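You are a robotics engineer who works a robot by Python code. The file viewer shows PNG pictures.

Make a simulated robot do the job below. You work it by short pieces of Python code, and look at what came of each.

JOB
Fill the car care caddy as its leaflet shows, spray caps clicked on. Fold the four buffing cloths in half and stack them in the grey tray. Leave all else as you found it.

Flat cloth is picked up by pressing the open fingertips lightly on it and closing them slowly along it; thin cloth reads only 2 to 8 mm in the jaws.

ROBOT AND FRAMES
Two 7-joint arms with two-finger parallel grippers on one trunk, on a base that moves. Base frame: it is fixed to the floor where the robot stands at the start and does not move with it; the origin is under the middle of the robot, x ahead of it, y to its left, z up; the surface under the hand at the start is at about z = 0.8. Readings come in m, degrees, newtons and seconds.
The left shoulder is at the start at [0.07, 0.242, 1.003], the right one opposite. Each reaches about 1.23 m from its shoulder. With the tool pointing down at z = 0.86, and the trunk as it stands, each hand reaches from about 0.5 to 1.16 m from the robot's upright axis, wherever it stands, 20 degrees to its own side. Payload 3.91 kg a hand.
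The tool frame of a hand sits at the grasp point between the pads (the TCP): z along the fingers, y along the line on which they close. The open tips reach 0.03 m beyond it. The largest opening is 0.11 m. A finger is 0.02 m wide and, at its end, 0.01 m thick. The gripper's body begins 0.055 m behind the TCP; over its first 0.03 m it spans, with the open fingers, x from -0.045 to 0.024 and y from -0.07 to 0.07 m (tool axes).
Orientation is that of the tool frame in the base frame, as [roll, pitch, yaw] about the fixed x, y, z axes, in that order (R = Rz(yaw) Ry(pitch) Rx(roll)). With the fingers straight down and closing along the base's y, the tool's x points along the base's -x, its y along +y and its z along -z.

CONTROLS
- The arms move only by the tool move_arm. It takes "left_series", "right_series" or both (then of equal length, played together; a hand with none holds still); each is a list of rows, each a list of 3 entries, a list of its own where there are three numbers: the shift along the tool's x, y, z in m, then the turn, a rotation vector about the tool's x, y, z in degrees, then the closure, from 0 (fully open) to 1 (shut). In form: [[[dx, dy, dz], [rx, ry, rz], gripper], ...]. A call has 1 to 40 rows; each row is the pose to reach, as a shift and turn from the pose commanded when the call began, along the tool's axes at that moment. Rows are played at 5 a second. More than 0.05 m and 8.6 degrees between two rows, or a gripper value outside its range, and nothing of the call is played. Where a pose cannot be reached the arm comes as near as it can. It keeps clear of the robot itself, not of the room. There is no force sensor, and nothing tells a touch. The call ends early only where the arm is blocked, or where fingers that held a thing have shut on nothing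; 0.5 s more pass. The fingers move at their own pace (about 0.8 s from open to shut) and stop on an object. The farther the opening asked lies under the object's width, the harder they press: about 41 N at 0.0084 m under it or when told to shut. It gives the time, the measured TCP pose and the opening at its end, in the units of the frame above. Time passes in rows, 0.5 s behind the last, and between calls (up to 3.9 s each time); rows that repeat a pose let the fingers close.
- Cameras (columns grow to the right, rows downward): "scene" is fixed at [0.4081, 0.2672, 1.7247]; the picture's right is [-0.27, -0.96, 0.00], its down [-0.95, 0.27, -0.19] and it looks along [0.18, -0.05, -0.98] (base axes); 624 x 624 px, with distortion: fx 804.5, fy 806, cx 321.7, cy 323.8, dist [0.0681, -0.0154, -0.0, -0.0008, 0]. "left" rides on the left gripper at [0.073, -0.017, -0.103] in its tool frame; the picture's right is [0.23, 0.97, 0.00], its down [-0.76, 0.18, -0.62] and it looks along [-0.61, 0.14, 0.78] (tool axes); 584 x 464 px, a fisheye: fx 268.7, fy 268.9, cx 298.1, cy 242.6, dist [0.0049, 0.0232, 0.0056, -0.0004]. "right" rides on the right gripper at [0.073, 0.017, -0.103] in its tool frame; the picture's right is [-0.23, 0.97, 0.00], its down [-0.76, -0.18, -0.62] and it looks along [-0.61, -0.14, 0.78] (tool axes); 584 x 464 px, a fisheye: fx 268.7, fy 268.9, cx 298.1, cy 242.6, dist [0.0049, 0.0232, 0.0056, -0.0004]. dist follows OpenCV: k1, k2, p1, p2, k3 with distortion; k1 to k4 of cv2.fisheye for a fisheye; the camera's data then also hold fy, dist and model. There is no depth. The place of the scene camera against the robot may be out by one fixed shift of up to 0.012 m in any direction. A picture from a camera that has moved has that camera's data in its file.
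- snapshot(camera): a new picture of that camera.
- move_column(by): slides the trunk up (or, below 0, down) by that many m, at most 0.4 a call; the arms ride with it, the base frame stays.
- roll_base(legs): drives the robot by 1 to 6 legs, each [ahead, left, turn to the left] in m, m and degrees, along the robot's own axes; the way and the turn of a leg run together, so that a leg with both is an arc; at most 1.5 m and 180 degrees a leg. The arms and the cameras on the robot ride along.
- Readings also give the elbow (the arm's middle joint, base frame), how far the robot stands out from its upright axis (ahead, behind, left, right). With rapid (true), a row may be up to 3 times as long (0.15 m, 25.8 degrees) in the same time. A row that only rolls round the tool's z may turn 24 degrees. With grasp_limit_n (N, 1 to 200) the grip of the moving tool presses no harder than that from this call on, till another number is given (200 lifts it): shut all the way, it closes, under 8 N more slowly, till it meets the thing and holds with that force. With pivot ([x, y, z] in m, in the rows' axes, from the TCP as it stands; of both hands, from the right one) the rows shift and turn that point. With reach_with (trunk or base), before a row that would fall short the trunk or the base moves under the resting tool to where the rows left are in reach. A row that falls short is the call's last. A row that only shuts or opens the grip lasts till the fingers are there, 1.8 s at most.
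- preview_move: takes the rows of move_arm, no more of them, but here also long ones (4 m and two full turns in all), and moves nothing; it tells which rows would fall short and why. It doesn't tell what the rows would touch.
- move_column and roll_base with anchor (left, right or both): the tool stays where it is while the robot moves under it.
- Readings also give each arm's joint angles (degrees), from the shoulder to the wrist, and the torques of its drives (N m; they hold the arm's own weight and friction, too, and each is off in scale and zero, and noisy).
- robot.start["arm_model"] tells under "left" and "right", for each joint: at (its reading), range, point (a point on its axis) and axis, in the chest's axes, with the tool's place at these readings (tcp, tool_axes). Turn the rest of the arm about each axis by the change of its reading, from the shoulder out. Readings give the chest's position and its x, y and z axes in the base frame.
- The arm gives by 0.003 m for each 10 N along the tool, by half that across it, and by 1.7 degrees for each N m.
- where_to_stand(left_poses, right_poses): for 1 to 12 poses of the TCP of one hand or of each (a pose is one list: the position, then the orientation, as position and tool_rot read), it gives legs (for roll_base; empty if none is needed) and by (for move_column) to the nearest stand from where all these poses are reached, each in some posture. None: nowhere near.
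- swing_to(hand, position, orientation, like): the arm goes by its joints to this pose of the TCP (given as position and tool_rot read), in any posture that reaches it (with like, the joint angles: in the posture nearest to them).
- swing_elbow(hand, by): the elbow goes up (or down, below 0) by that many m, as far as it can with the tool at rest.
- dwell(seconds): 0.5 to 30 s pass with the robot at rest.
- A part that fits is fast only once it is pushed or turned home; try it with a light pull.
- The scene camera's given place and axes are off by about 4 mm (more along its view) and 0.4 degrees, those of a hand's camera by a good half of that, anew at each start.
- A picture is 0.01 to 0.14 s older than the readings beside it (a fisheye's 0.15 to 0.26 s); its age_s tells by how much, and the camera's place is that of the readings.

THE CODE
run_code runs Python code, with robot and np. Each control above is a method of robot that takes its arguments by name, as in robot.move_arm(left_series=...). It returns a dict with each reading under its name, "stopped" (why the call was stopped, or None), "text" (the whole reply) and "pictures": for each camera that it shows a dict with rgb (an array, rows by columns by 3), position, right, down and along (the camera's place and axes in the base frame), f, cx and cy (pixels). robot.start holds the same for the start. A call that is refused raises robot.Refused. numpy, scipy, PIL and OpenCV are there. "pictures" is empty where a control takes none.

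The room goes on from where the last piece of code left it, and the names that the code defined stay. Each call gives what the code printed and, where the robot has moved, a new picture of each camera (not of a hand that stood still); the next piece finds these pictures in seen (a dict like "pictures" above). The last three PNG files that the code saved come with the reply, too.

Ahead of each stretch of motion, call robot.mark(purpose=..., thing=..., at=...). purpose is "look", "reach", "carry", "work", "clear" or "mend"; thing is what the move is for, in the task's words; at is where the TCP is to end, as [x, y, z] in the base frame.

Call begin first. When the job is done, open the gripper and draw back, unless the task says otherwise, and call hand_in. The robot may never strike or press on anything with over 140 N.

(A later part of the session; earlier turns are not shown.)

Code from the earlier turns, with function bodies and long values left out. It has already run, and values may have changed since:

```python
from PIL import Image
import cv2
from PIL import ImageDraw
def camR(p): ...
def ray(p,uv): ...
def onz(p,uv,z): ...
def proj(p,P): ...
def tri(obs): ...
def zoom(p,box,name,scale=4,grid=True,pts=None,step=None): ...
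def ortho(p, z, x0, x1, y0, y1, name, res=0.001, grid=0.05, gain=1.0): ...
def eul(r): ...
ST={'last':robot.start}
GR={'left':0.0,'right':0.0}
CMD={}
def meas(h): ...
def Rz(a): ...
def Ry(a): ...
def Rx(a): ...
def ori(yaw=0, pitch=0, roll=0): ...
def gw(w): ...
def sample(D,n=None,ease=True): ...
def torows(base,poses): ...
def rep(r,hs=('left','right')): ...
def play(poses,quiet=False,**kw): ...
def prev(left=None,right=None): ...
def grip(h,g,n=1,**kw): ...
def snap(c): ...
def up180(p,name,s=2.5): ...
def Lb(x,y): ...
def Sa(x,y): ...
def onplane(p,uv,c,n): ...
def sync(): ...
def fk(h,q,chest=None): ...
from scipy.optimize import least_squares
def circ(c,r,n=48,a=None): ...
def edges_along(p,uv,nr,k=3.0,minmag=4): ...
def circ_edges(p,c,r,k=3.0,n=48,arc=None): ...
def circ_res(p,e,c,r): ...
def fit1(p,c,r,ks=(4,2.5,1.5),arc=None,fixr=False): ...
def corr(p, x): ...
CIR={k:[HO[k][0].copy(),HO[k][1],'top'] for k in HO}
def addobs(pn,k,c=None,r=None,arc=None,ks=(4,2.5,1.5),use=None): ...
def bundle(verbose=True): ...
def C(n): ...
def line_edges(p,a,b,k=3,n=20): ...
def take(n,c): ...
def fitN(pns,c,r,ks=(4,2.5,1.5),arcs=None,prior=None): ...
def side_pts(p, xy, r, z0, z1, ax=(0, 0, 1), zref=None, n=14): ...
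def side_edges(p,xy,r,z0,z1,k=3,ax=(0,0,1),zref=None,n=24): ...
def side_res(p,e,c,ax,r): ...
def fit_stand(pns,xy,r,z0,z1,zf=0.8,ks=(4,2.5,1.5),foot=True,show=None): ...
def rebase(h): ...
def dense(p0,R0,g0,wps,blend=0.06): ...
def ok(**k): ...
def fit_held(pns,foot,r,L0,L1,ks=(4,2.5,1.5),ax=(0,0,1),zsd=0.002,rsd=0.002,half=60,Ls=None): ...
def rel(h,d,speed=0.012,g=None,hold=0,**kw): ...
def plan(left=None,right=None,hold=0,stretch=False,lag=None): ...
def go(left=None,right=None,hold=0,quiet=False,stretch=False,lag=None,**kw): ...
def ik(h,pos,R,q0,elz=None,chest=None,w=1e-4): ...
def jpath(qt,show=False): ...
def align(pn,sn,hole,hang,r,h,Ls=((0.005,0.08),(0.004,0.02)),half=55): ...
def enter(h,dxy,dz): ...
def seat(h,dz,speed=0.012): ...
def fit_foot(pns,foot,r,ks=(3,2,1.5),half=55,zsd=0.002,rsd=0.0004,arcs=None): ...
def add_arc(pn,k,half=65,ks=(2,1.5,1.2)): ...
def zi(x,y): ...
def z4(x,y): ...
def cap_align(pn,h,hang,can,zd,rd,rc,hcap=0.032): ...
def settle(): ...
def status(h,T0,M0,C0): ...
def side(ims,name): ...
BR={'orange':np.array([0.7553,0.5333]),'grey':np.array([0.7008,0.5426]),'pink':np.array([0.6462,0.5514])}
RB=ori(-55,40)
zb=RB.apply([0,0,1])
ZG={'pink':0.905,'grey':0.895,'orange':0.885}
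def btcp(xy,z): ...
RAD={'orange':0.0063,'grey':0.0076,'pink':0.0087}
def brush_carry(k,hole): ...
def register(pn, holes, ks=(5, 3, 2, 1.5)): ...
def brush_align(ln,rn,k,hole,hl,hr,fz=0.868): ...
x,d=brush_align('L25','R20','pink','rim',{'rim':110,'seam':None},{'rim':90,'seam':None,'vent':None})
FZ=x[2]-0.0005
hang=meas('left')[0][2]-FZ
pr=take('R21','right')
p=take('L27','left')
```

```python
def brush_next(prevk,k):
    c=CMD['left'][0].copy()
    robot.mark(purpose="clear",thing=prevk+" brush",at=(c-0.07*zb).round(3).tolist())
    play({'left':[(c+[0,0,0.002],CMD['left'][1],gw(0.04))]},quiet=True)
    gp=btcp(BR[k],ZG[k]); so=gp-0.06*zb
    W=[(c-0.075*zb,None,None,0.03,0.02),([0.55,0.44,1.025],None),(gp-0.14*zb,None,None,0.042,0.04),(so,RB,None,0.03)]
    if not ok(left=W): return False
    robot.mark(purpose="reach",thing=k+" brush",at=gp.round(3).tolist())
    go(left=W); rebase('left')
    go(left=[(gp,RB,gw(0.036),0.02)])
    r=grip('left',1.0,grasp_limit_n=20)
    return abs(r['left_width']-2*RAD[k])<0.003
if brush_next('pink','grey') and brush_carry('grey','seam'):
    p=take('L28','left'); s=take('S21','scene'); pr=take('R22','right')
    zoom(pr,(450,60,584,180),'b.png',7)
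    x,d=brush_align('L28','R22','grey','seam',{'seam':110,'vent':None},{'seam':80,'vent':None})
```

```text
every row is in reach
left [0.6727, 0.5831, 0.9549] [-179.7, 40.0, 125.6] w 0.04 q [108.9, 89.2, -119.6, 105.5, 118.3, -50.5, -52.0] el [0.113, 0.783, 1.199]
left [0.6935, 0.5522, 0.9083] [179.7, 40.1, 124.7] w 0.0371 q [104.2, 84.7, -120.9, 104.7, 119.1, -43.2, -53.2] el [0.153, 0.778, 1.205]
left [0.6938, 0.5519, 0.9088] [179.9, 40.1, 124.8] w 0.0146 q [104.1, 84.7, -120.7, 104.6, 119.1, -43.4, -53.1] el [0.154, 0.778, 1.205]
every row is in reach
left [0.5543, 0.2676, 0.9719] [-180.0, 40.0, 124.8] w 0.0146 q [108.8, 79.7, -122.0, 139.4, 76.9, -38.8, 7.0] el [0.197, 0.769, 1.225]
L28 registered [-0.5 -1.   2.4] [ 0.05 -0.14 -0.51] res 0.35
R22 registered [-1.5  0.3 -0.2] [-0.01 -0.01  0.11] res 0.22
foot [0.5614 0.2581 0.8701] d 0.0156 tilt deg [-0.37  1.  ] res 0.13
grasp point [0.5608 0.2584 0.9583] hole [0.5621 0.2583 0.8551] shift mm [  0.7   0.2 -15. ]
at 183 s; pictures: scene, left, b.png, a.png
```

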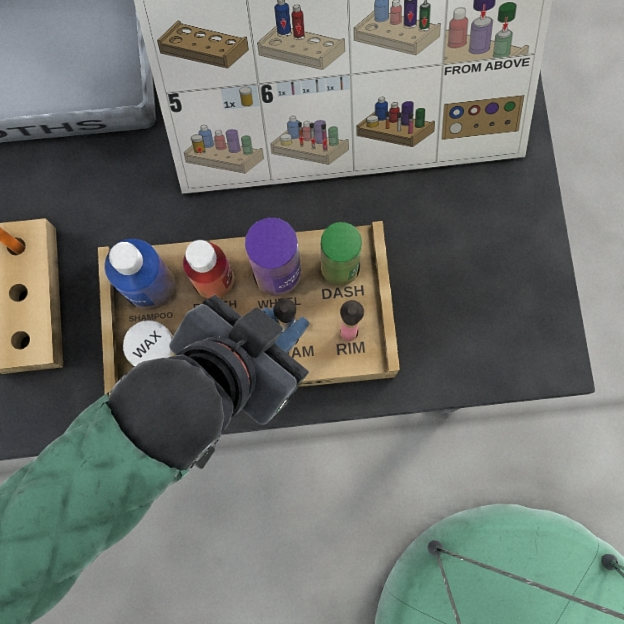

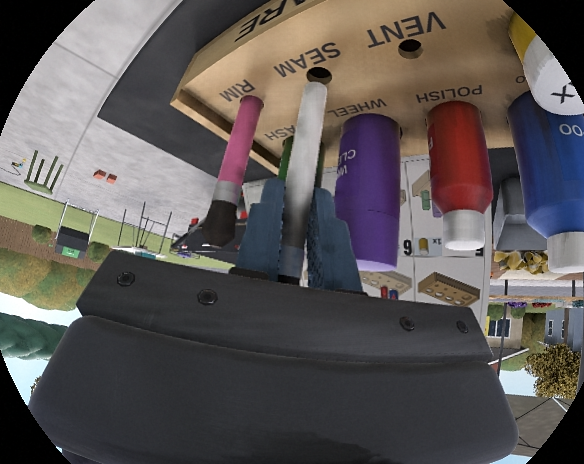

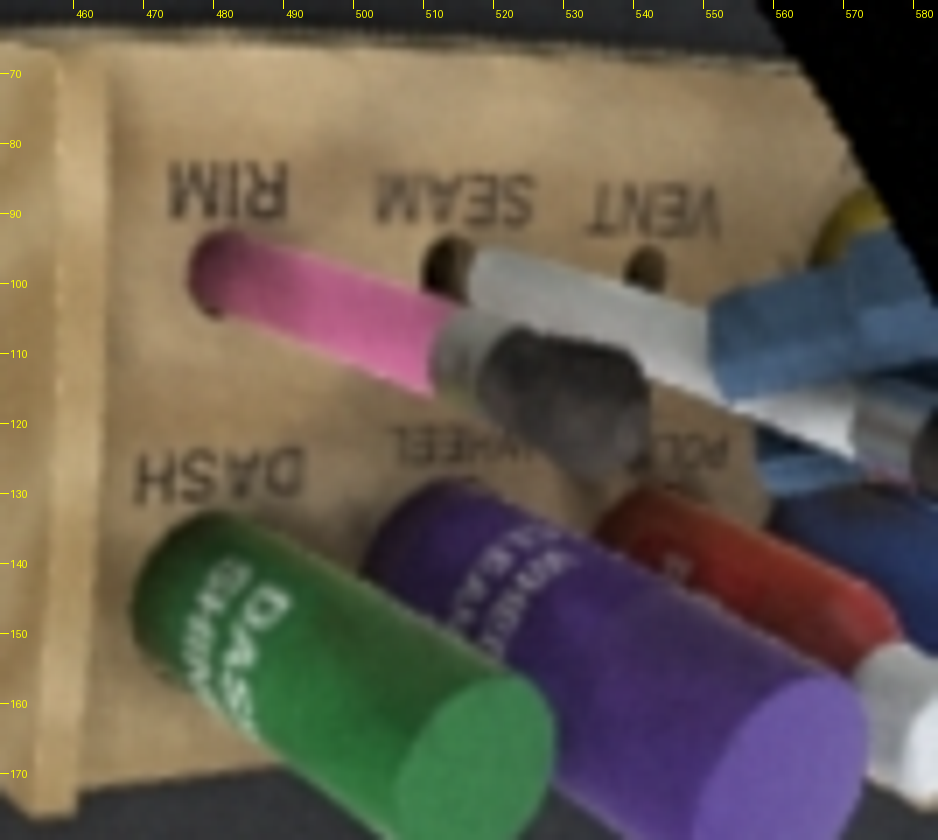

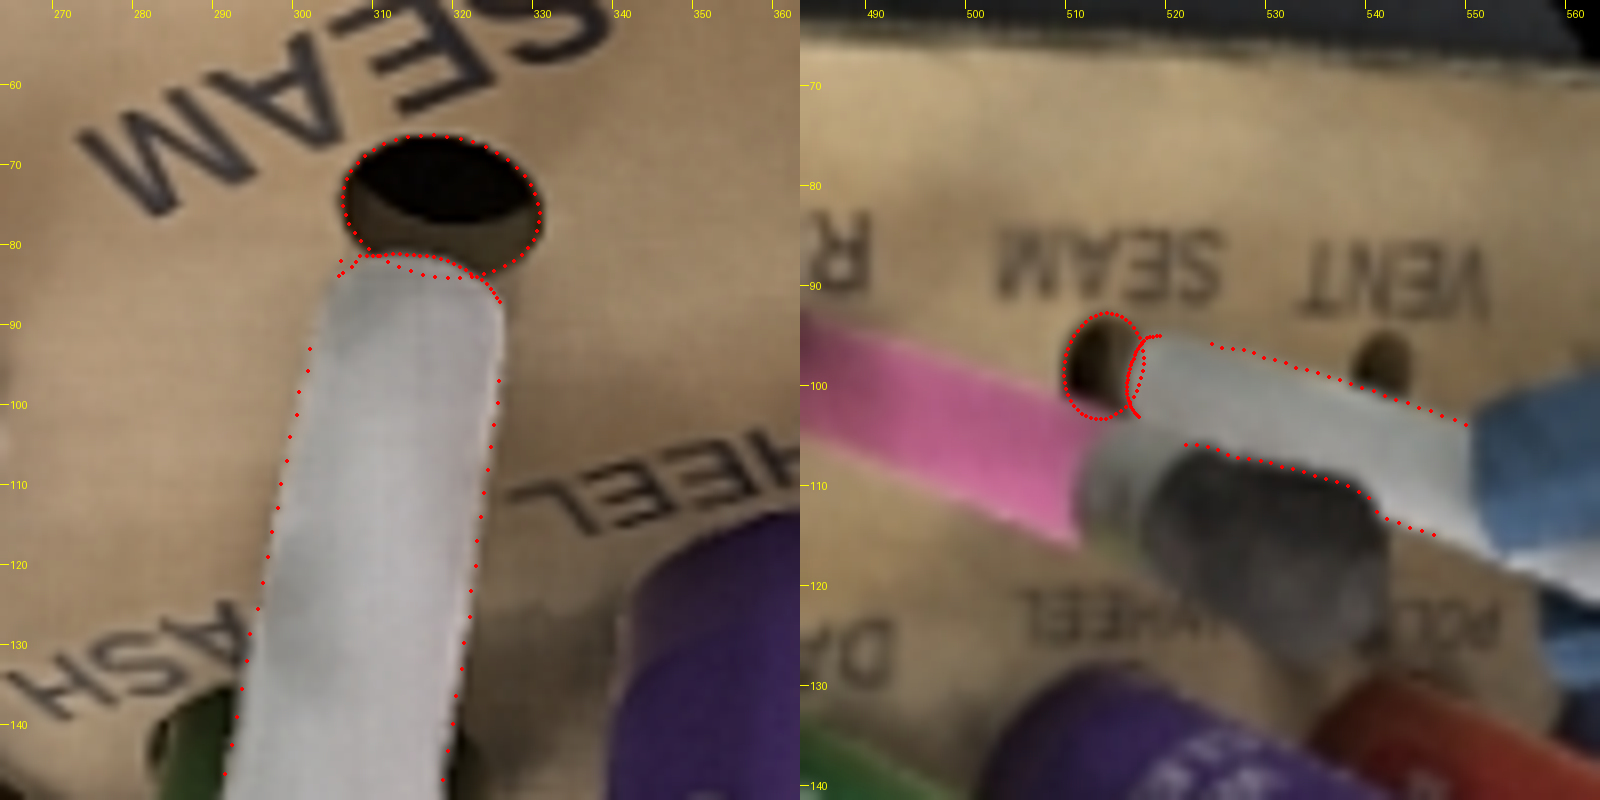

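```python
def brush_in(x,d):
    hang=meas('left')[0][2]-(x[2]-0.0005)
    lag=enter('left',d,-(x[2]-0.849))
    if lag>0.0015: return False
    p=snap('left'); a=zoom(p,(270,60,360,200),None,5)
    seat('left',0.812+hang-meas('left')[0][2]); fz=meas('left')[0][2]-hang; print('foot z',fz)
    p=snap('left'); side([a,zoom(p,(270,60,360,280),None,4)],'c.png')
    return abs(fz-0.8138)<0.002
if brush_in(x,(0.0008,0.0003)) and brush_next('grey','orange') and brush_carry('orange','vent'):
    p=take('L29','left'); s=take('S22','scene'); pr=take('R23','right')
    zoom(pr,(470,60,584,150),'b.png',9)
    x,d=brush_align('L29','R23','orange','vent',{'vent':110},{'vent':70,'rim':60})
```

```text
left [0.5545, 0.2686, 0.9512] [-180.0, 40.0, 124.8] w 0.0146 q [106.5, 79.3, -122.5, 138.8, 74.1, -37.1, 7.7] el [0.202, 0.768, 1.22]
moved mm [  0.3   0.7 -20.9] asked -21.1 dtorque [-0.4  1.5 -0.3  0.5  0.   0.1 -0. ]
left [0.5546, 0.2685, 0.9169] [179.7, 40.4, 124.6] w 0.0146 q [102.3, 78.3, -123.3, 137.6, 68.6, -33.8, 9.7] el [0.211, 0.766, 1.212]
moved mm [  0.1  -0.1 -34.3] asked -36.7 dtorque [-3.   0.9 -5.7  0.4  0.4 -1.   0.1]
foot z 0.8144030283356525
every row is in reach
left [0.7257, 0.5746, 0.9447] [179.8, 40.2, 124.8] w 0.0405 q [106.6, 82.8, -119.8, 99.9, 122.2, -47.6, -54.8] el [0.171, 0.775, 1.214]
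left [0.7474, 0.543, 0.899] [179.9, 40.2, 124.8] w 0.0375 q [102.0, 78.2, -120.9, 98.6, 123.8, -41.1, -55.7] el [0.213, 0.765, 1.217]
left [0.7478, 0.5432, 0.8986] [-179.6, 39.8, 125.1] w 0.012 q [102.0, 78.0, -120.8, 98.4, 123.6, -41.6, -55.3] el [0.214, 0.765, 1.217]
every row is in reach
left [0.5659, 0.3314, 0.9625] [-179.9, 40.0, 124.9] w 0.012 q [106.5, 85.9, -120.0, 135.1, 86.2, -39.8, -8.2] el [0.144, 0.78, 1.208]
L29 registered [-1.7 -3.5  5.4] [ 0.02 -0.04 -0.03] res 0.1
R23 registered [ 1.4 -0.5  0.1] [ 0.02 -0.17  0.04] res 0.09
foot [0.5734 0.321  0.868 ] d 0.0125 tilt deg [-1.55  1.63] res 0.39
grasp point [0.5728 0.3219 0.9487] hole [0.5737 0.322  0.8551] shift mm [  0.3   1.  -13. ]
at 197 s; pictures: scene, left, c.png, b.png, a.png
```

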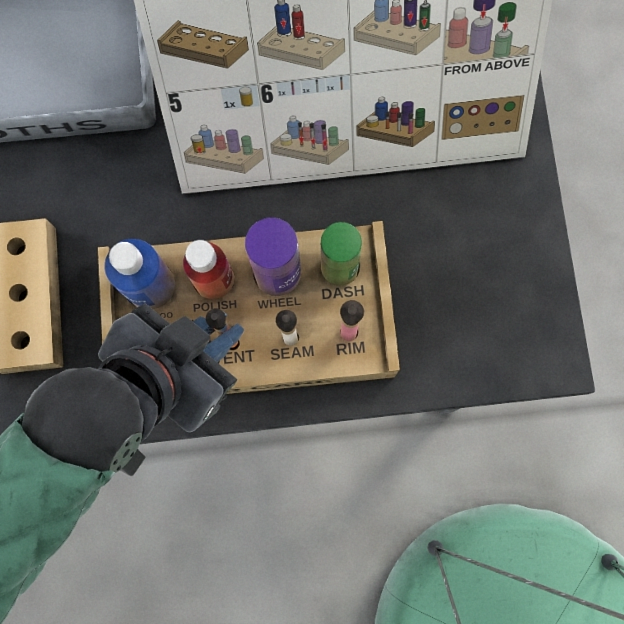

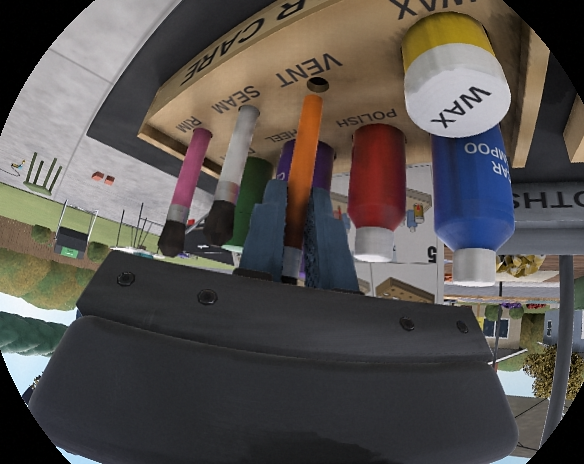

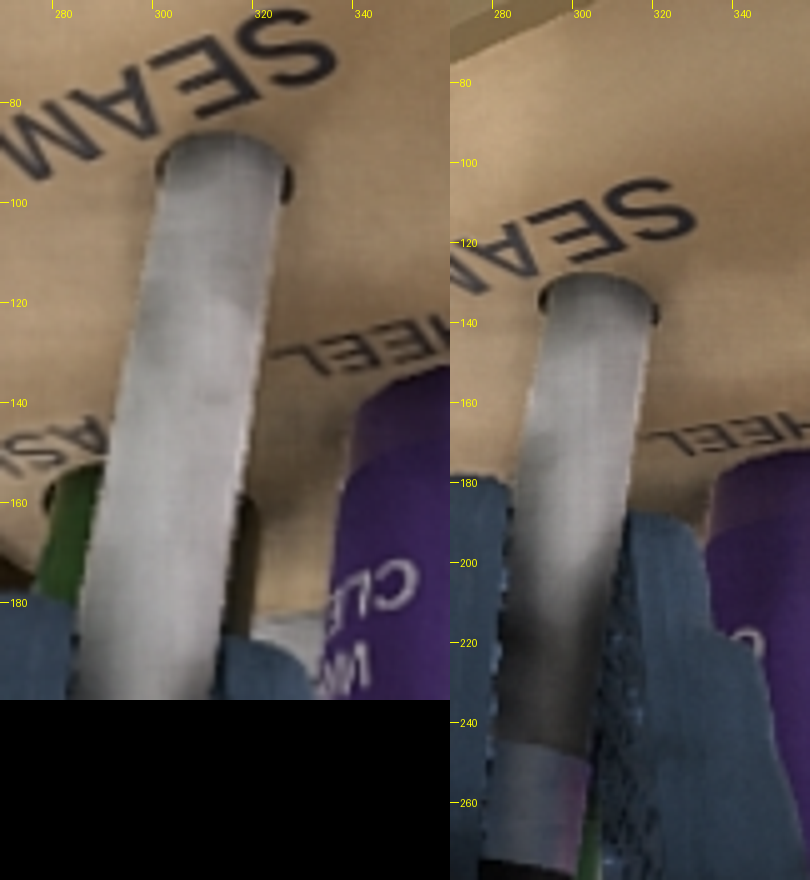

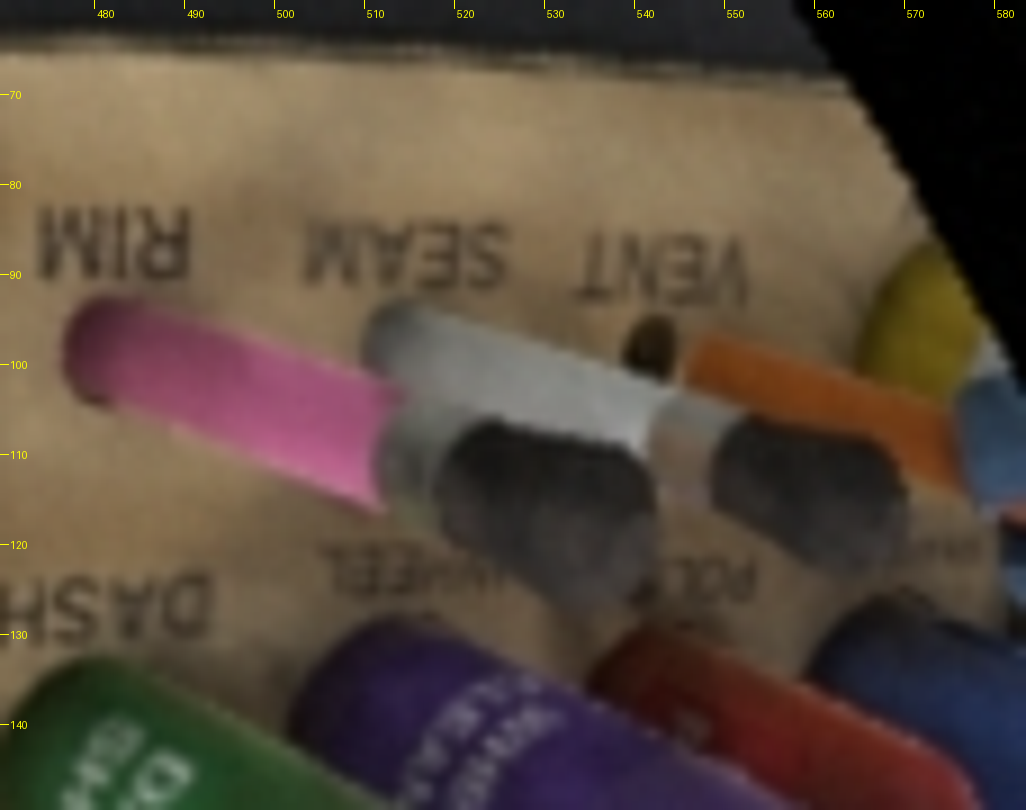

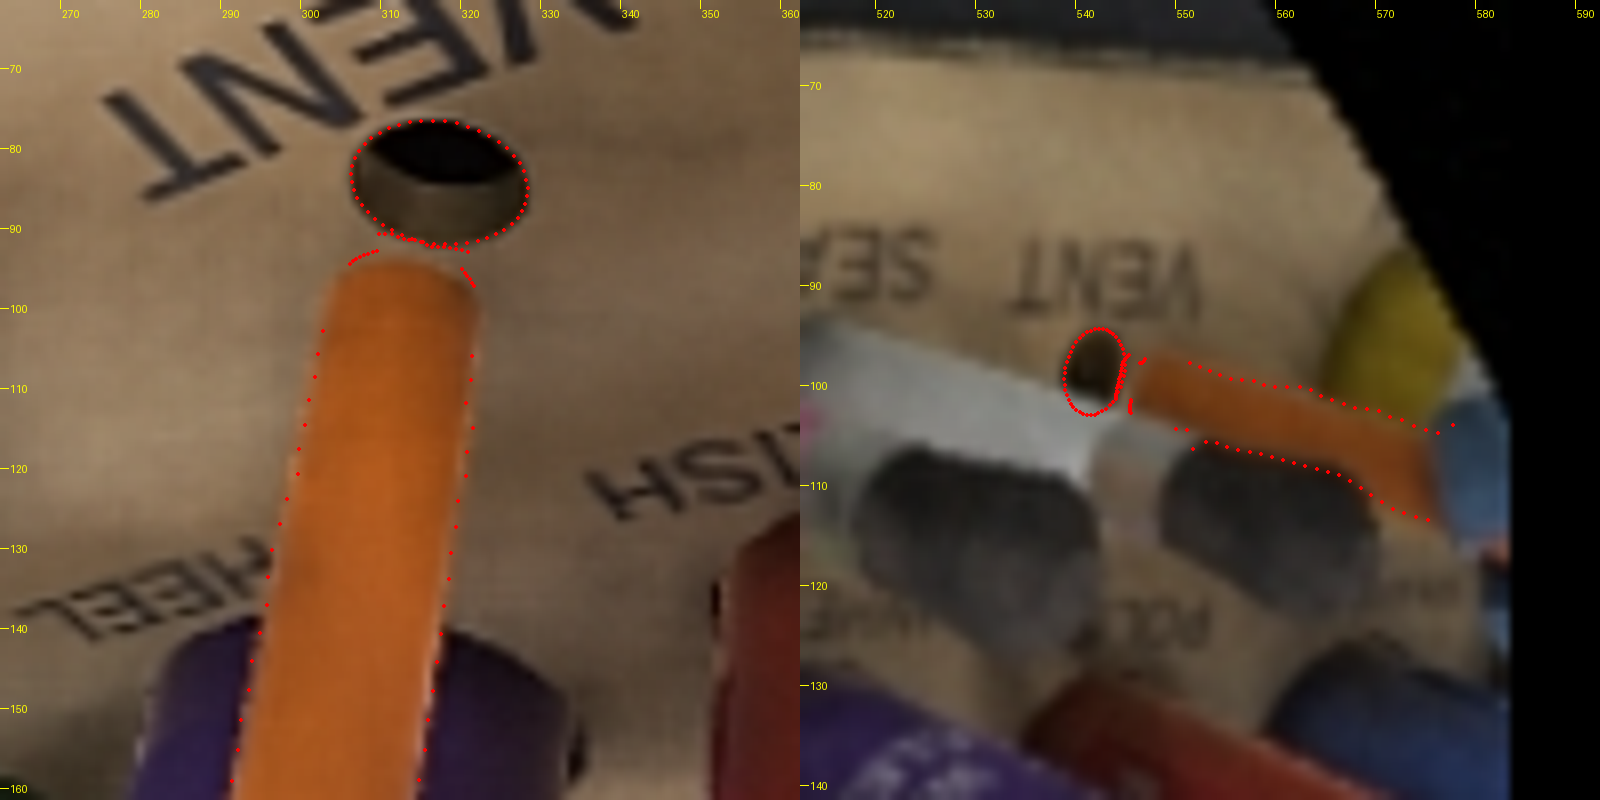

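```python
def chroma(p):
    im=p['rgb'].astype(float); q=dict(p); v=np.clip((im[...,0]-im[...,2])*2.2-0.55*im.sum(2)/3,0,255); q['rgb']=np.repeat(v[...,None],3,2).astype(np.uint8); return q
r0=CIR['vent'][1]; CIR['vent'][1]=r0+0.00025
pl=register('L29',{'vent':None}); CIR['vent'][1]=r0
pr=register('R23',{'vent':70,'rim':60})
h=CIR['vent'][0]
x,E=fit_held([chroma(pl),chroma(pr)],[0.5728,0.3219,0.8705],RAD['orange'],0,0,Ls=((0.006,0.05),(0.008,0.05)),zsd=0.001,rsd=0.0003,half=60,ks=(2.5,2,1.5))
print(((h-x[:3])*1000).round(1))
x1,E1=fit_held([chroma(pl)],[0.5728,0.3219,0.8705],RAD['orange'],0,0,Ls=((0.006,0.05),),zsd=0.0002,rsd=0.0003,half=60,ks=(2.5,2,1.5))
print(((h-x1[:3])*1000).round(1))
side([zoom(pl,(285,65,345,150),None,10,pts=np.r_[E[0],proj(pl,circ(*CIR['vent'][:2]))]),zoom(pr,(525,80,584,125),None,12,pts=np.r_[E[1],proj(pr,circ(*CIR['vent'][:2]))])],'a.png')
zoom(C('S22'),(195,300,265,370),'b.png',10,pts=proj(C('S22'),np.r_[circ(*CIR['vent'][:2]),circ(x[:3],RAD['orange'],24)]))
```

```text
L29 registered [-2.  -1.   1.5] [ 0.03 -0.04 -0.02] res 0.1
R23 registered [ 1.4 -0.5  0.1] [ 0.02 -0.17  0.04] res 0.09
foot [0.5728 0.3214 0.8709] d 0.0124 tilt deg [-0.01  0.1 ] res 0.12
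[  0.9   0.6 -15.8]
foot [0.5731 0.321  0.8705] d 0.0126 tilt deg [ 0.41 -0.42] res 0.05
[  0.6   1.  -15.4]
at 197 s; pictures: a.png, b.png
```

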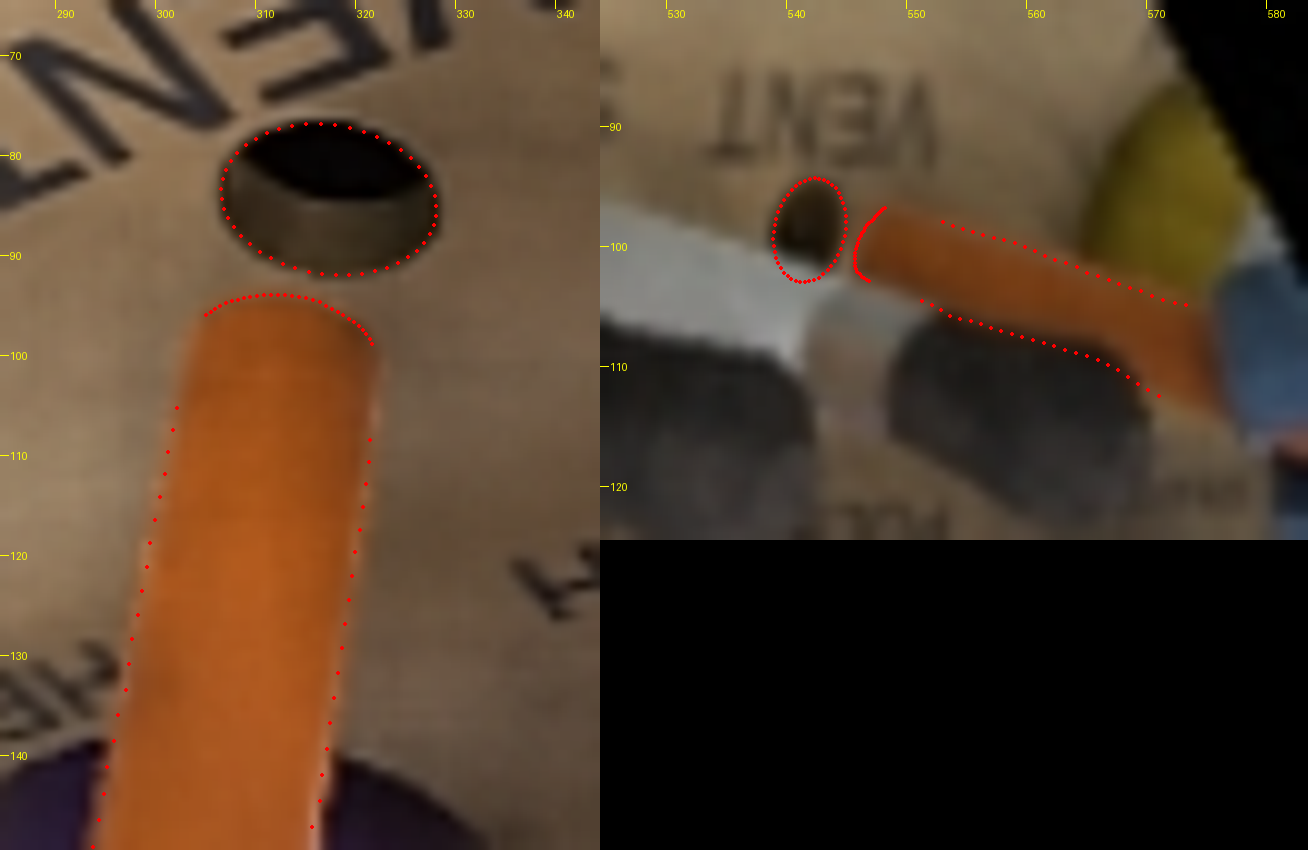

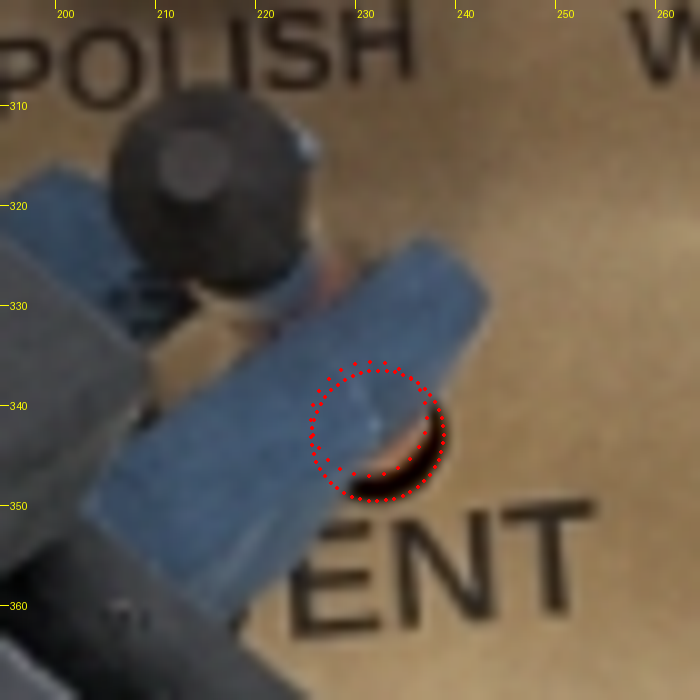

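```python
if brush_in(x,(0.0008,0.0006)):
    c=CMD['left'][0].copy()
    robot.mark(purpose="clear",thing="orange brush",at=(c-0.09*zb).round(3).tolist())
    play({'left':[(c+[0,0,0.002],CMD['left'][1],gw(0.036))]},quiet=True)
    go(left=[(c-0.09*zb,None,None,0.03)]); settle()
    s=take('S23','scene'); p=take('L30','left'); up180(p,'a.png',2.5)
ortho(C('L3'),0.802,0.55,1.4,0.25,1.5,'b.png',res=0.001)
```

```text
left [0.5668, 0.3323, 0.9409] [-179.9, 40.0, 125.0] w 0.012 q [104.3, 85.3, -120.7, 134.4, 84.2, -37.6, -8.1] el [0.149, 0.779, 1.206]
moved mm [  0.6   0.9 -21.6] asked -21.9 dtorque [ 0.6  0.7 -0.4  0.3 -0.   0.   0. ]
left [0.5663, 0.3321, 0.9067] [179.8, 40.3, 124.8] w 0.012 q [100.6, 84.1, -121.7, 133.1, 80.5, -33.7, -7.4] el [0.159, 0.777, 1.203]
moved mm [ -0.5  -0.2 -34.2] asked -36.8 dtorque [-3.4  1.4 -5.9 -0.3  0.  -0.7  0. ]
foot z 0.8145806690458548
left [0.5343, 0.379, 0.9735] [-180.0, 39.7, 124.9] w 0.036 q [106.2, 94.3, -116.6, 136.1, 92.6, -45.0, -17.7] el [0.068, 0.784, 1.185]
at 203 s; pictures: scene, left, c.png, a.png, b.png
```

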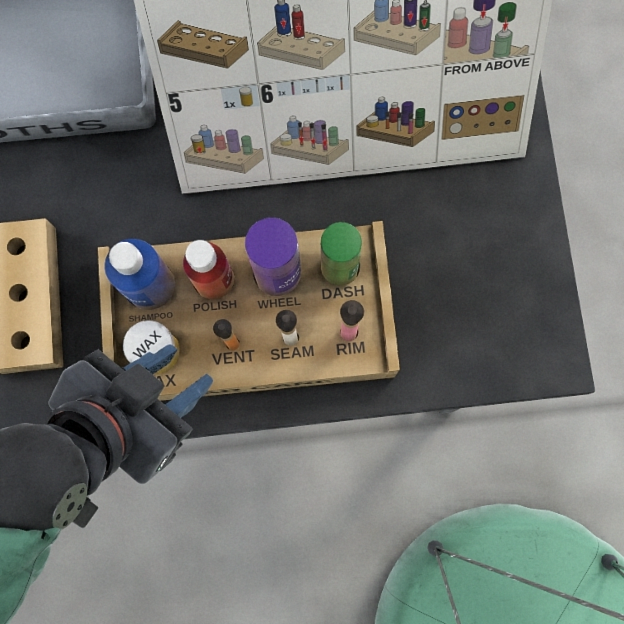

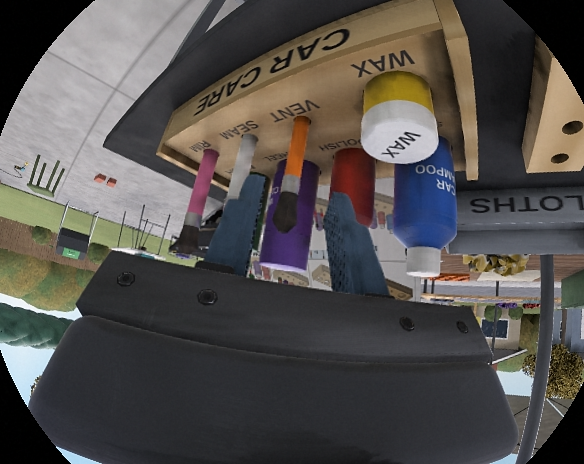

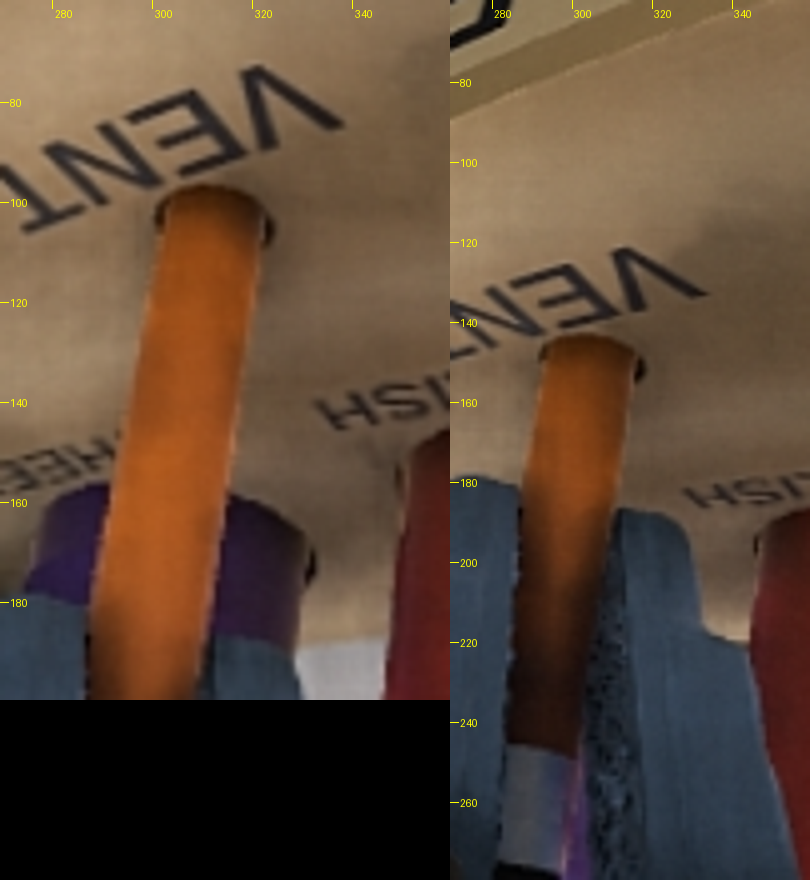

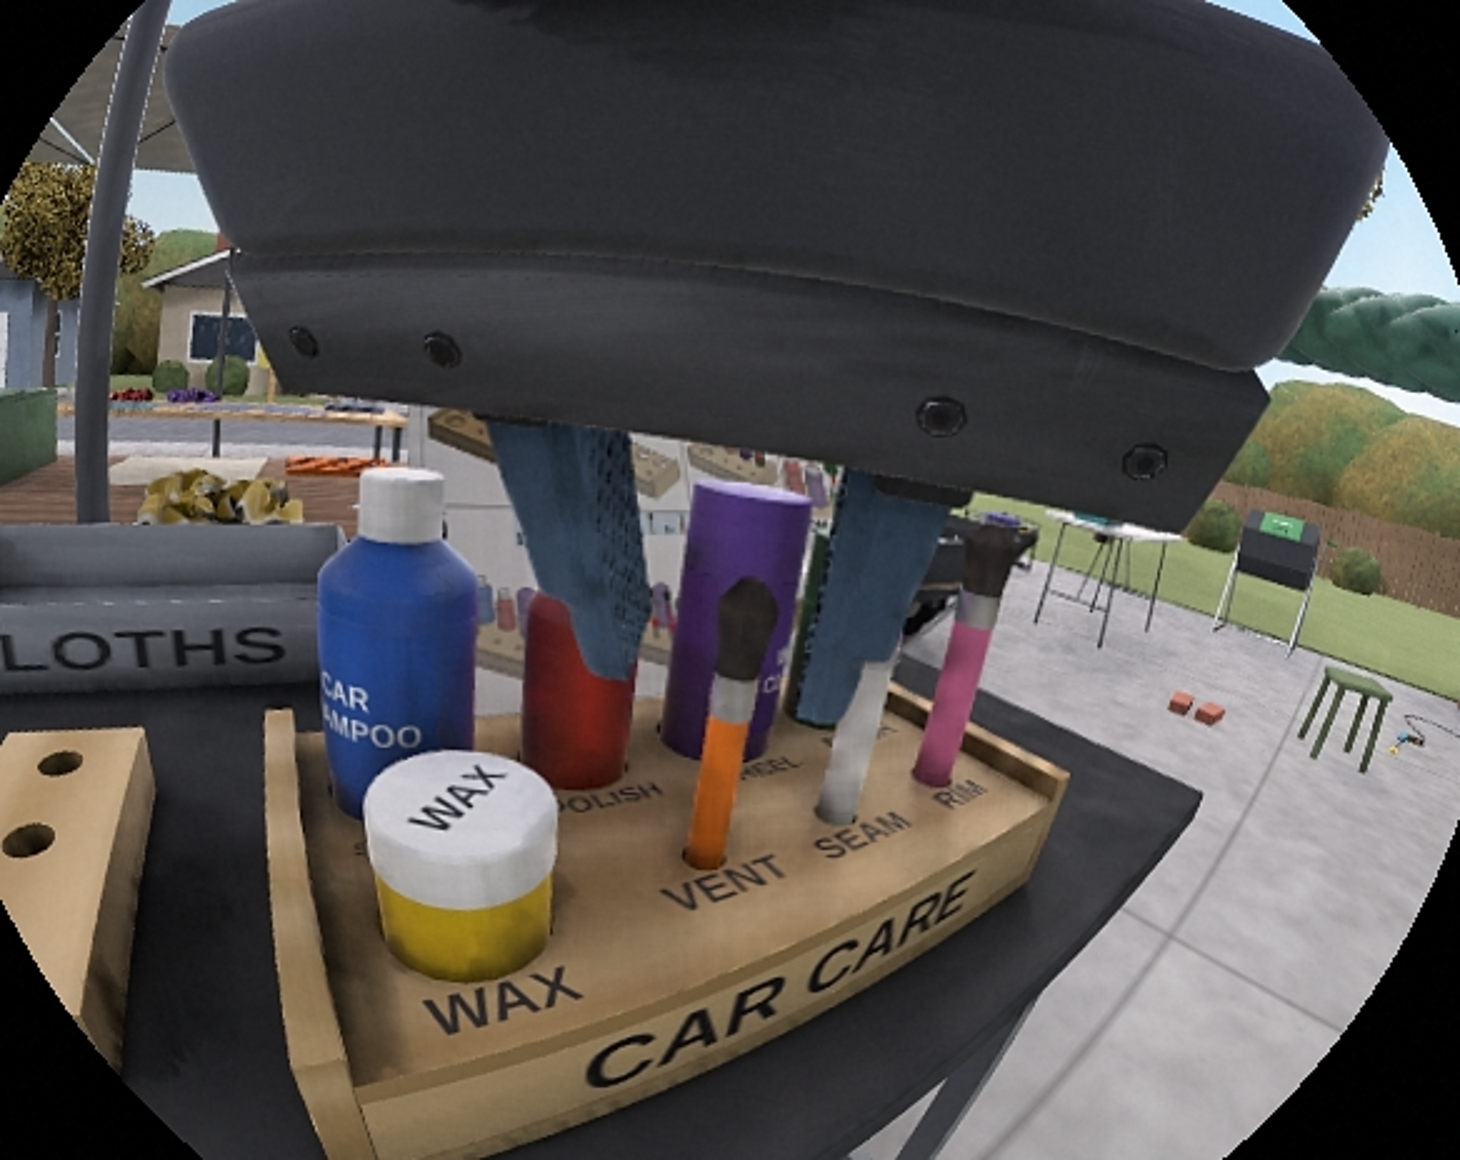

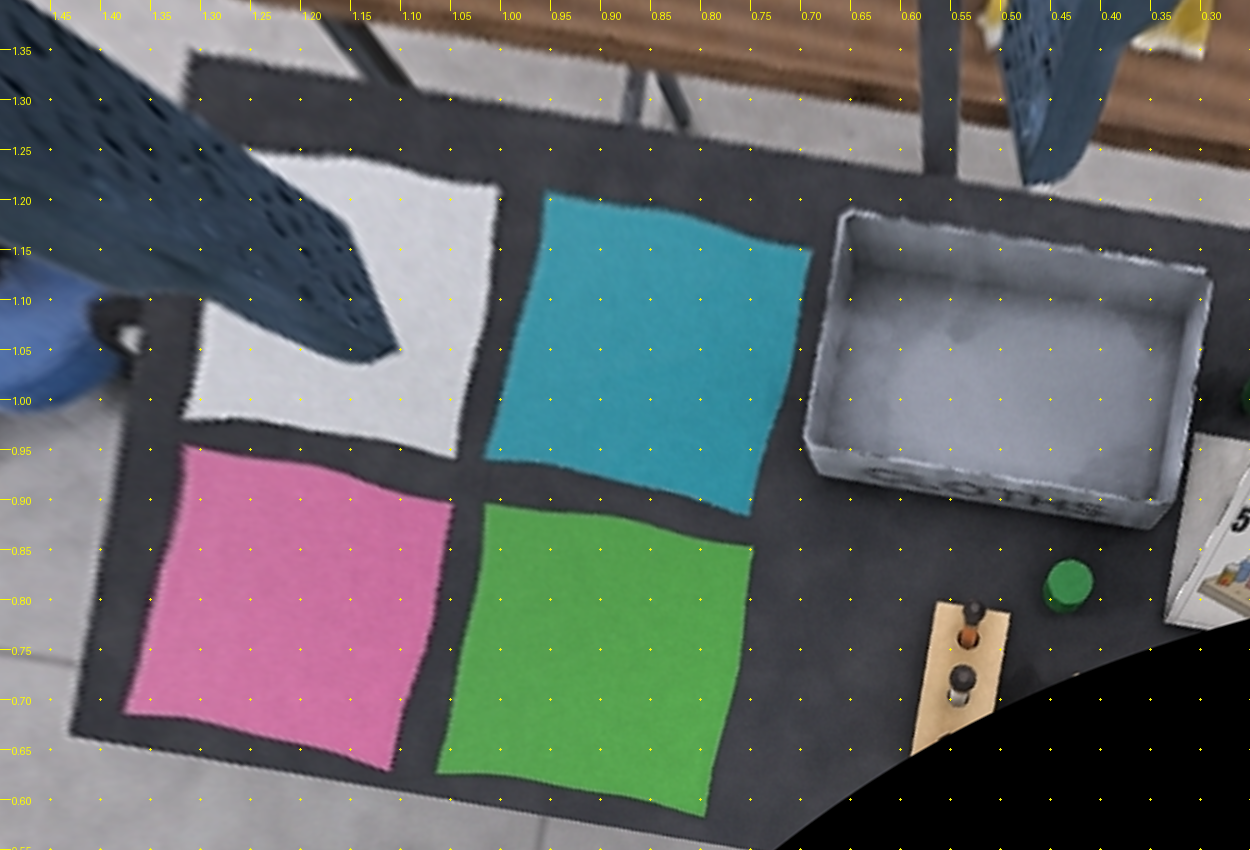

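```python
TH=np.radians(-9.3); U=np.array([np.cos(TH),np.sin(TH),0]); V=np.array([-np.sin(TH),np.cos(TH),0]); Z=np.array([0,0,1.])
def W_(u,v,z): return u*U+v*V+z*Z
def uvz(P): P=np.array(P); return np.stack([P@U,P@V,P@Z],-1)
def tortho(p,z,u0,u1,v0,v1,name=None,res=0.001,grid=0.05,gain=1.0,pts=None):
    us=np.arange(u1,u0,-res); vs=np.arange(v1,v0,-res); A,B=np.meshgrid(us,vs,indexing='ij')
    X=A.ravel()[:,None]*U+B.ravel()[:,None]*V+z*Z
    uv=proj(p,X).reshape(*A.shape,2).astype(np.float32)
    im=cv2.remap(p['rgb'],uv[...,0],uv[...,1],cv2.INTER_CUBIC)
    im=Image.fromarray(np.clip(im*gain,0,255).astype(np.uint8)); d=ImageDraw.Draw(im)
    if grid:
        for x in np.arange(np.ceil(u0/grid)*grid,u1,grid):
            r=(u1-x)/res; d.text((2,r-5),'%.2f'%x,fill=(255,255,0))
            for y in np.arange(np.ceil(v0/grid)*grid,v1,grid):
                c=(v1-y)/res; d.point([(c,r),(c+1,r),(c-1,r),(c,r+1),(c,r-1)],fill=(255,255,0))
        for y in np.arange(np.ceil(v0/grid)*grid,v1,grid): d.text(((v1-y)/res-10,2),'%.2f'%y,fill=(255,255,0))
    if pts is not None:
        for a,b in np.reshape(pts,(-1,2)):
            c=(v1-b)/res; r=(u1-a)/res; d.ellipse([c-2,r-2,c+2,r+2],fill=(255,0,0))
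    if name: im.save(name)
    return im
side([tortho(C(n),0.865,0.72,1.1,0.42,0.9,res=0.0008) for n in ('L3','L2','L4')],'a.png')
side([tortho(C(n),0.865,0.72,1.1,0.42,0.9,res=0.0008) for n in ('L1','L13','S23')],'b.png')
```

```text
at 203 s; pictures: a.png, b.png
```

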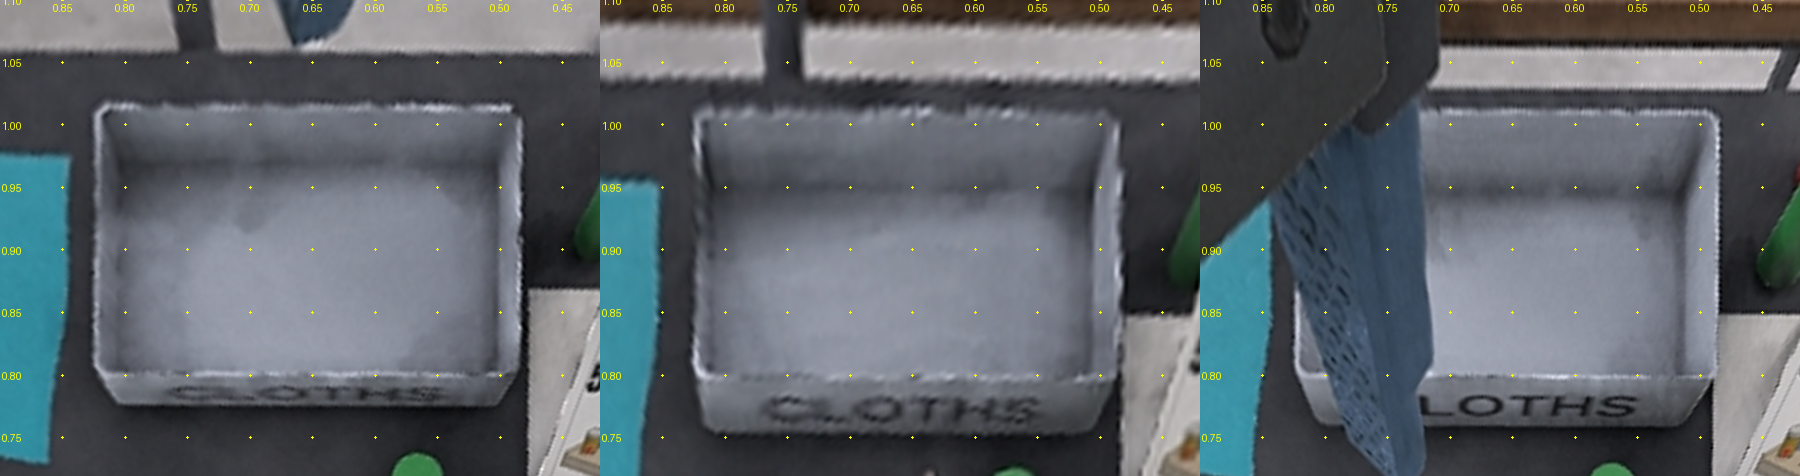

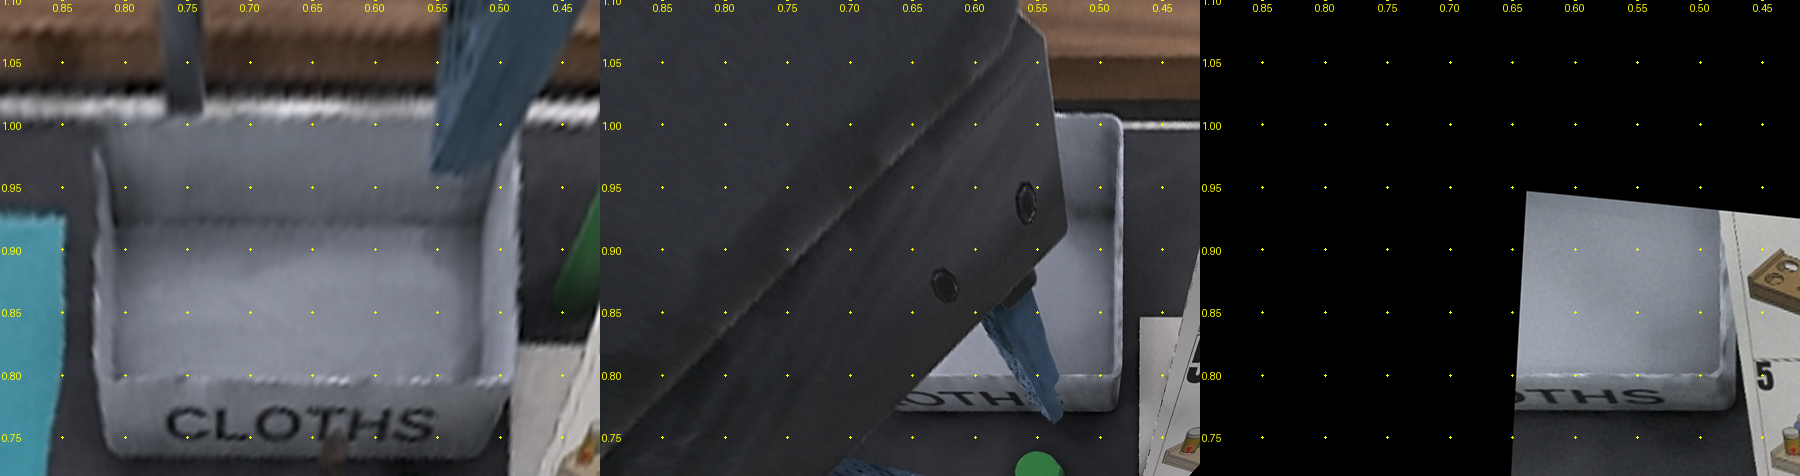

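```python
rep(ST['last']); print(ST['last']['time_s'],ST['last']['robot x, y, heading'],GR)
tortho(C('L2'),0.802,0.38,1.12,0.8,1.55,'a.png',res=0.0007)
RC=ori(-99.3)
LP=[];RP=[]
for (u,v,z) in ((0.584,1.013,0.83),(0.585,1.324,0.83),(0.585,1.324,1.03),(0.584,1.013,1.03),(0.896,1.323,0.83),(0.98,0.66,0.98),(0.85,0.66,0.85)):
    e=RC.as_euler('xyz',degrees=True).tolist()
    LP.append(W_(u,v+0.115,z).tolist()+e); RP.append(W_(u,v-0.115,z).tolist()+e)
r=robot.where_to_stand(left_poses=LP,right_poses=RP); print(r['text'])
```

```text
left [0.534, 0.3791, 0.9734] [-180.0, 39.7, 124.9] w 0.036 q [106.2, 94.3, -116.6, 136.1, 92.6, -44.9, -17.7] el [0.068, 0.784, 1.185]
right [0.5006, -0.0812, 1.1191] [179.7, -0.1, 171.1] w 0.0658 q [101.2, 43.1, -86.5, 135.5, -76.6, 91.5, -78.2] el [0.482, -0.585, 1.287]
202.7 [0.0006, 0.001, 0.1] {'left': 0.6727272727272727, 'right': 0.4}
legs: [[0.375, 0.675, 0.0], [0.0, 0.0, 15.0]]
by: -0.1
at 203 s; pictures: scene, a.png
```

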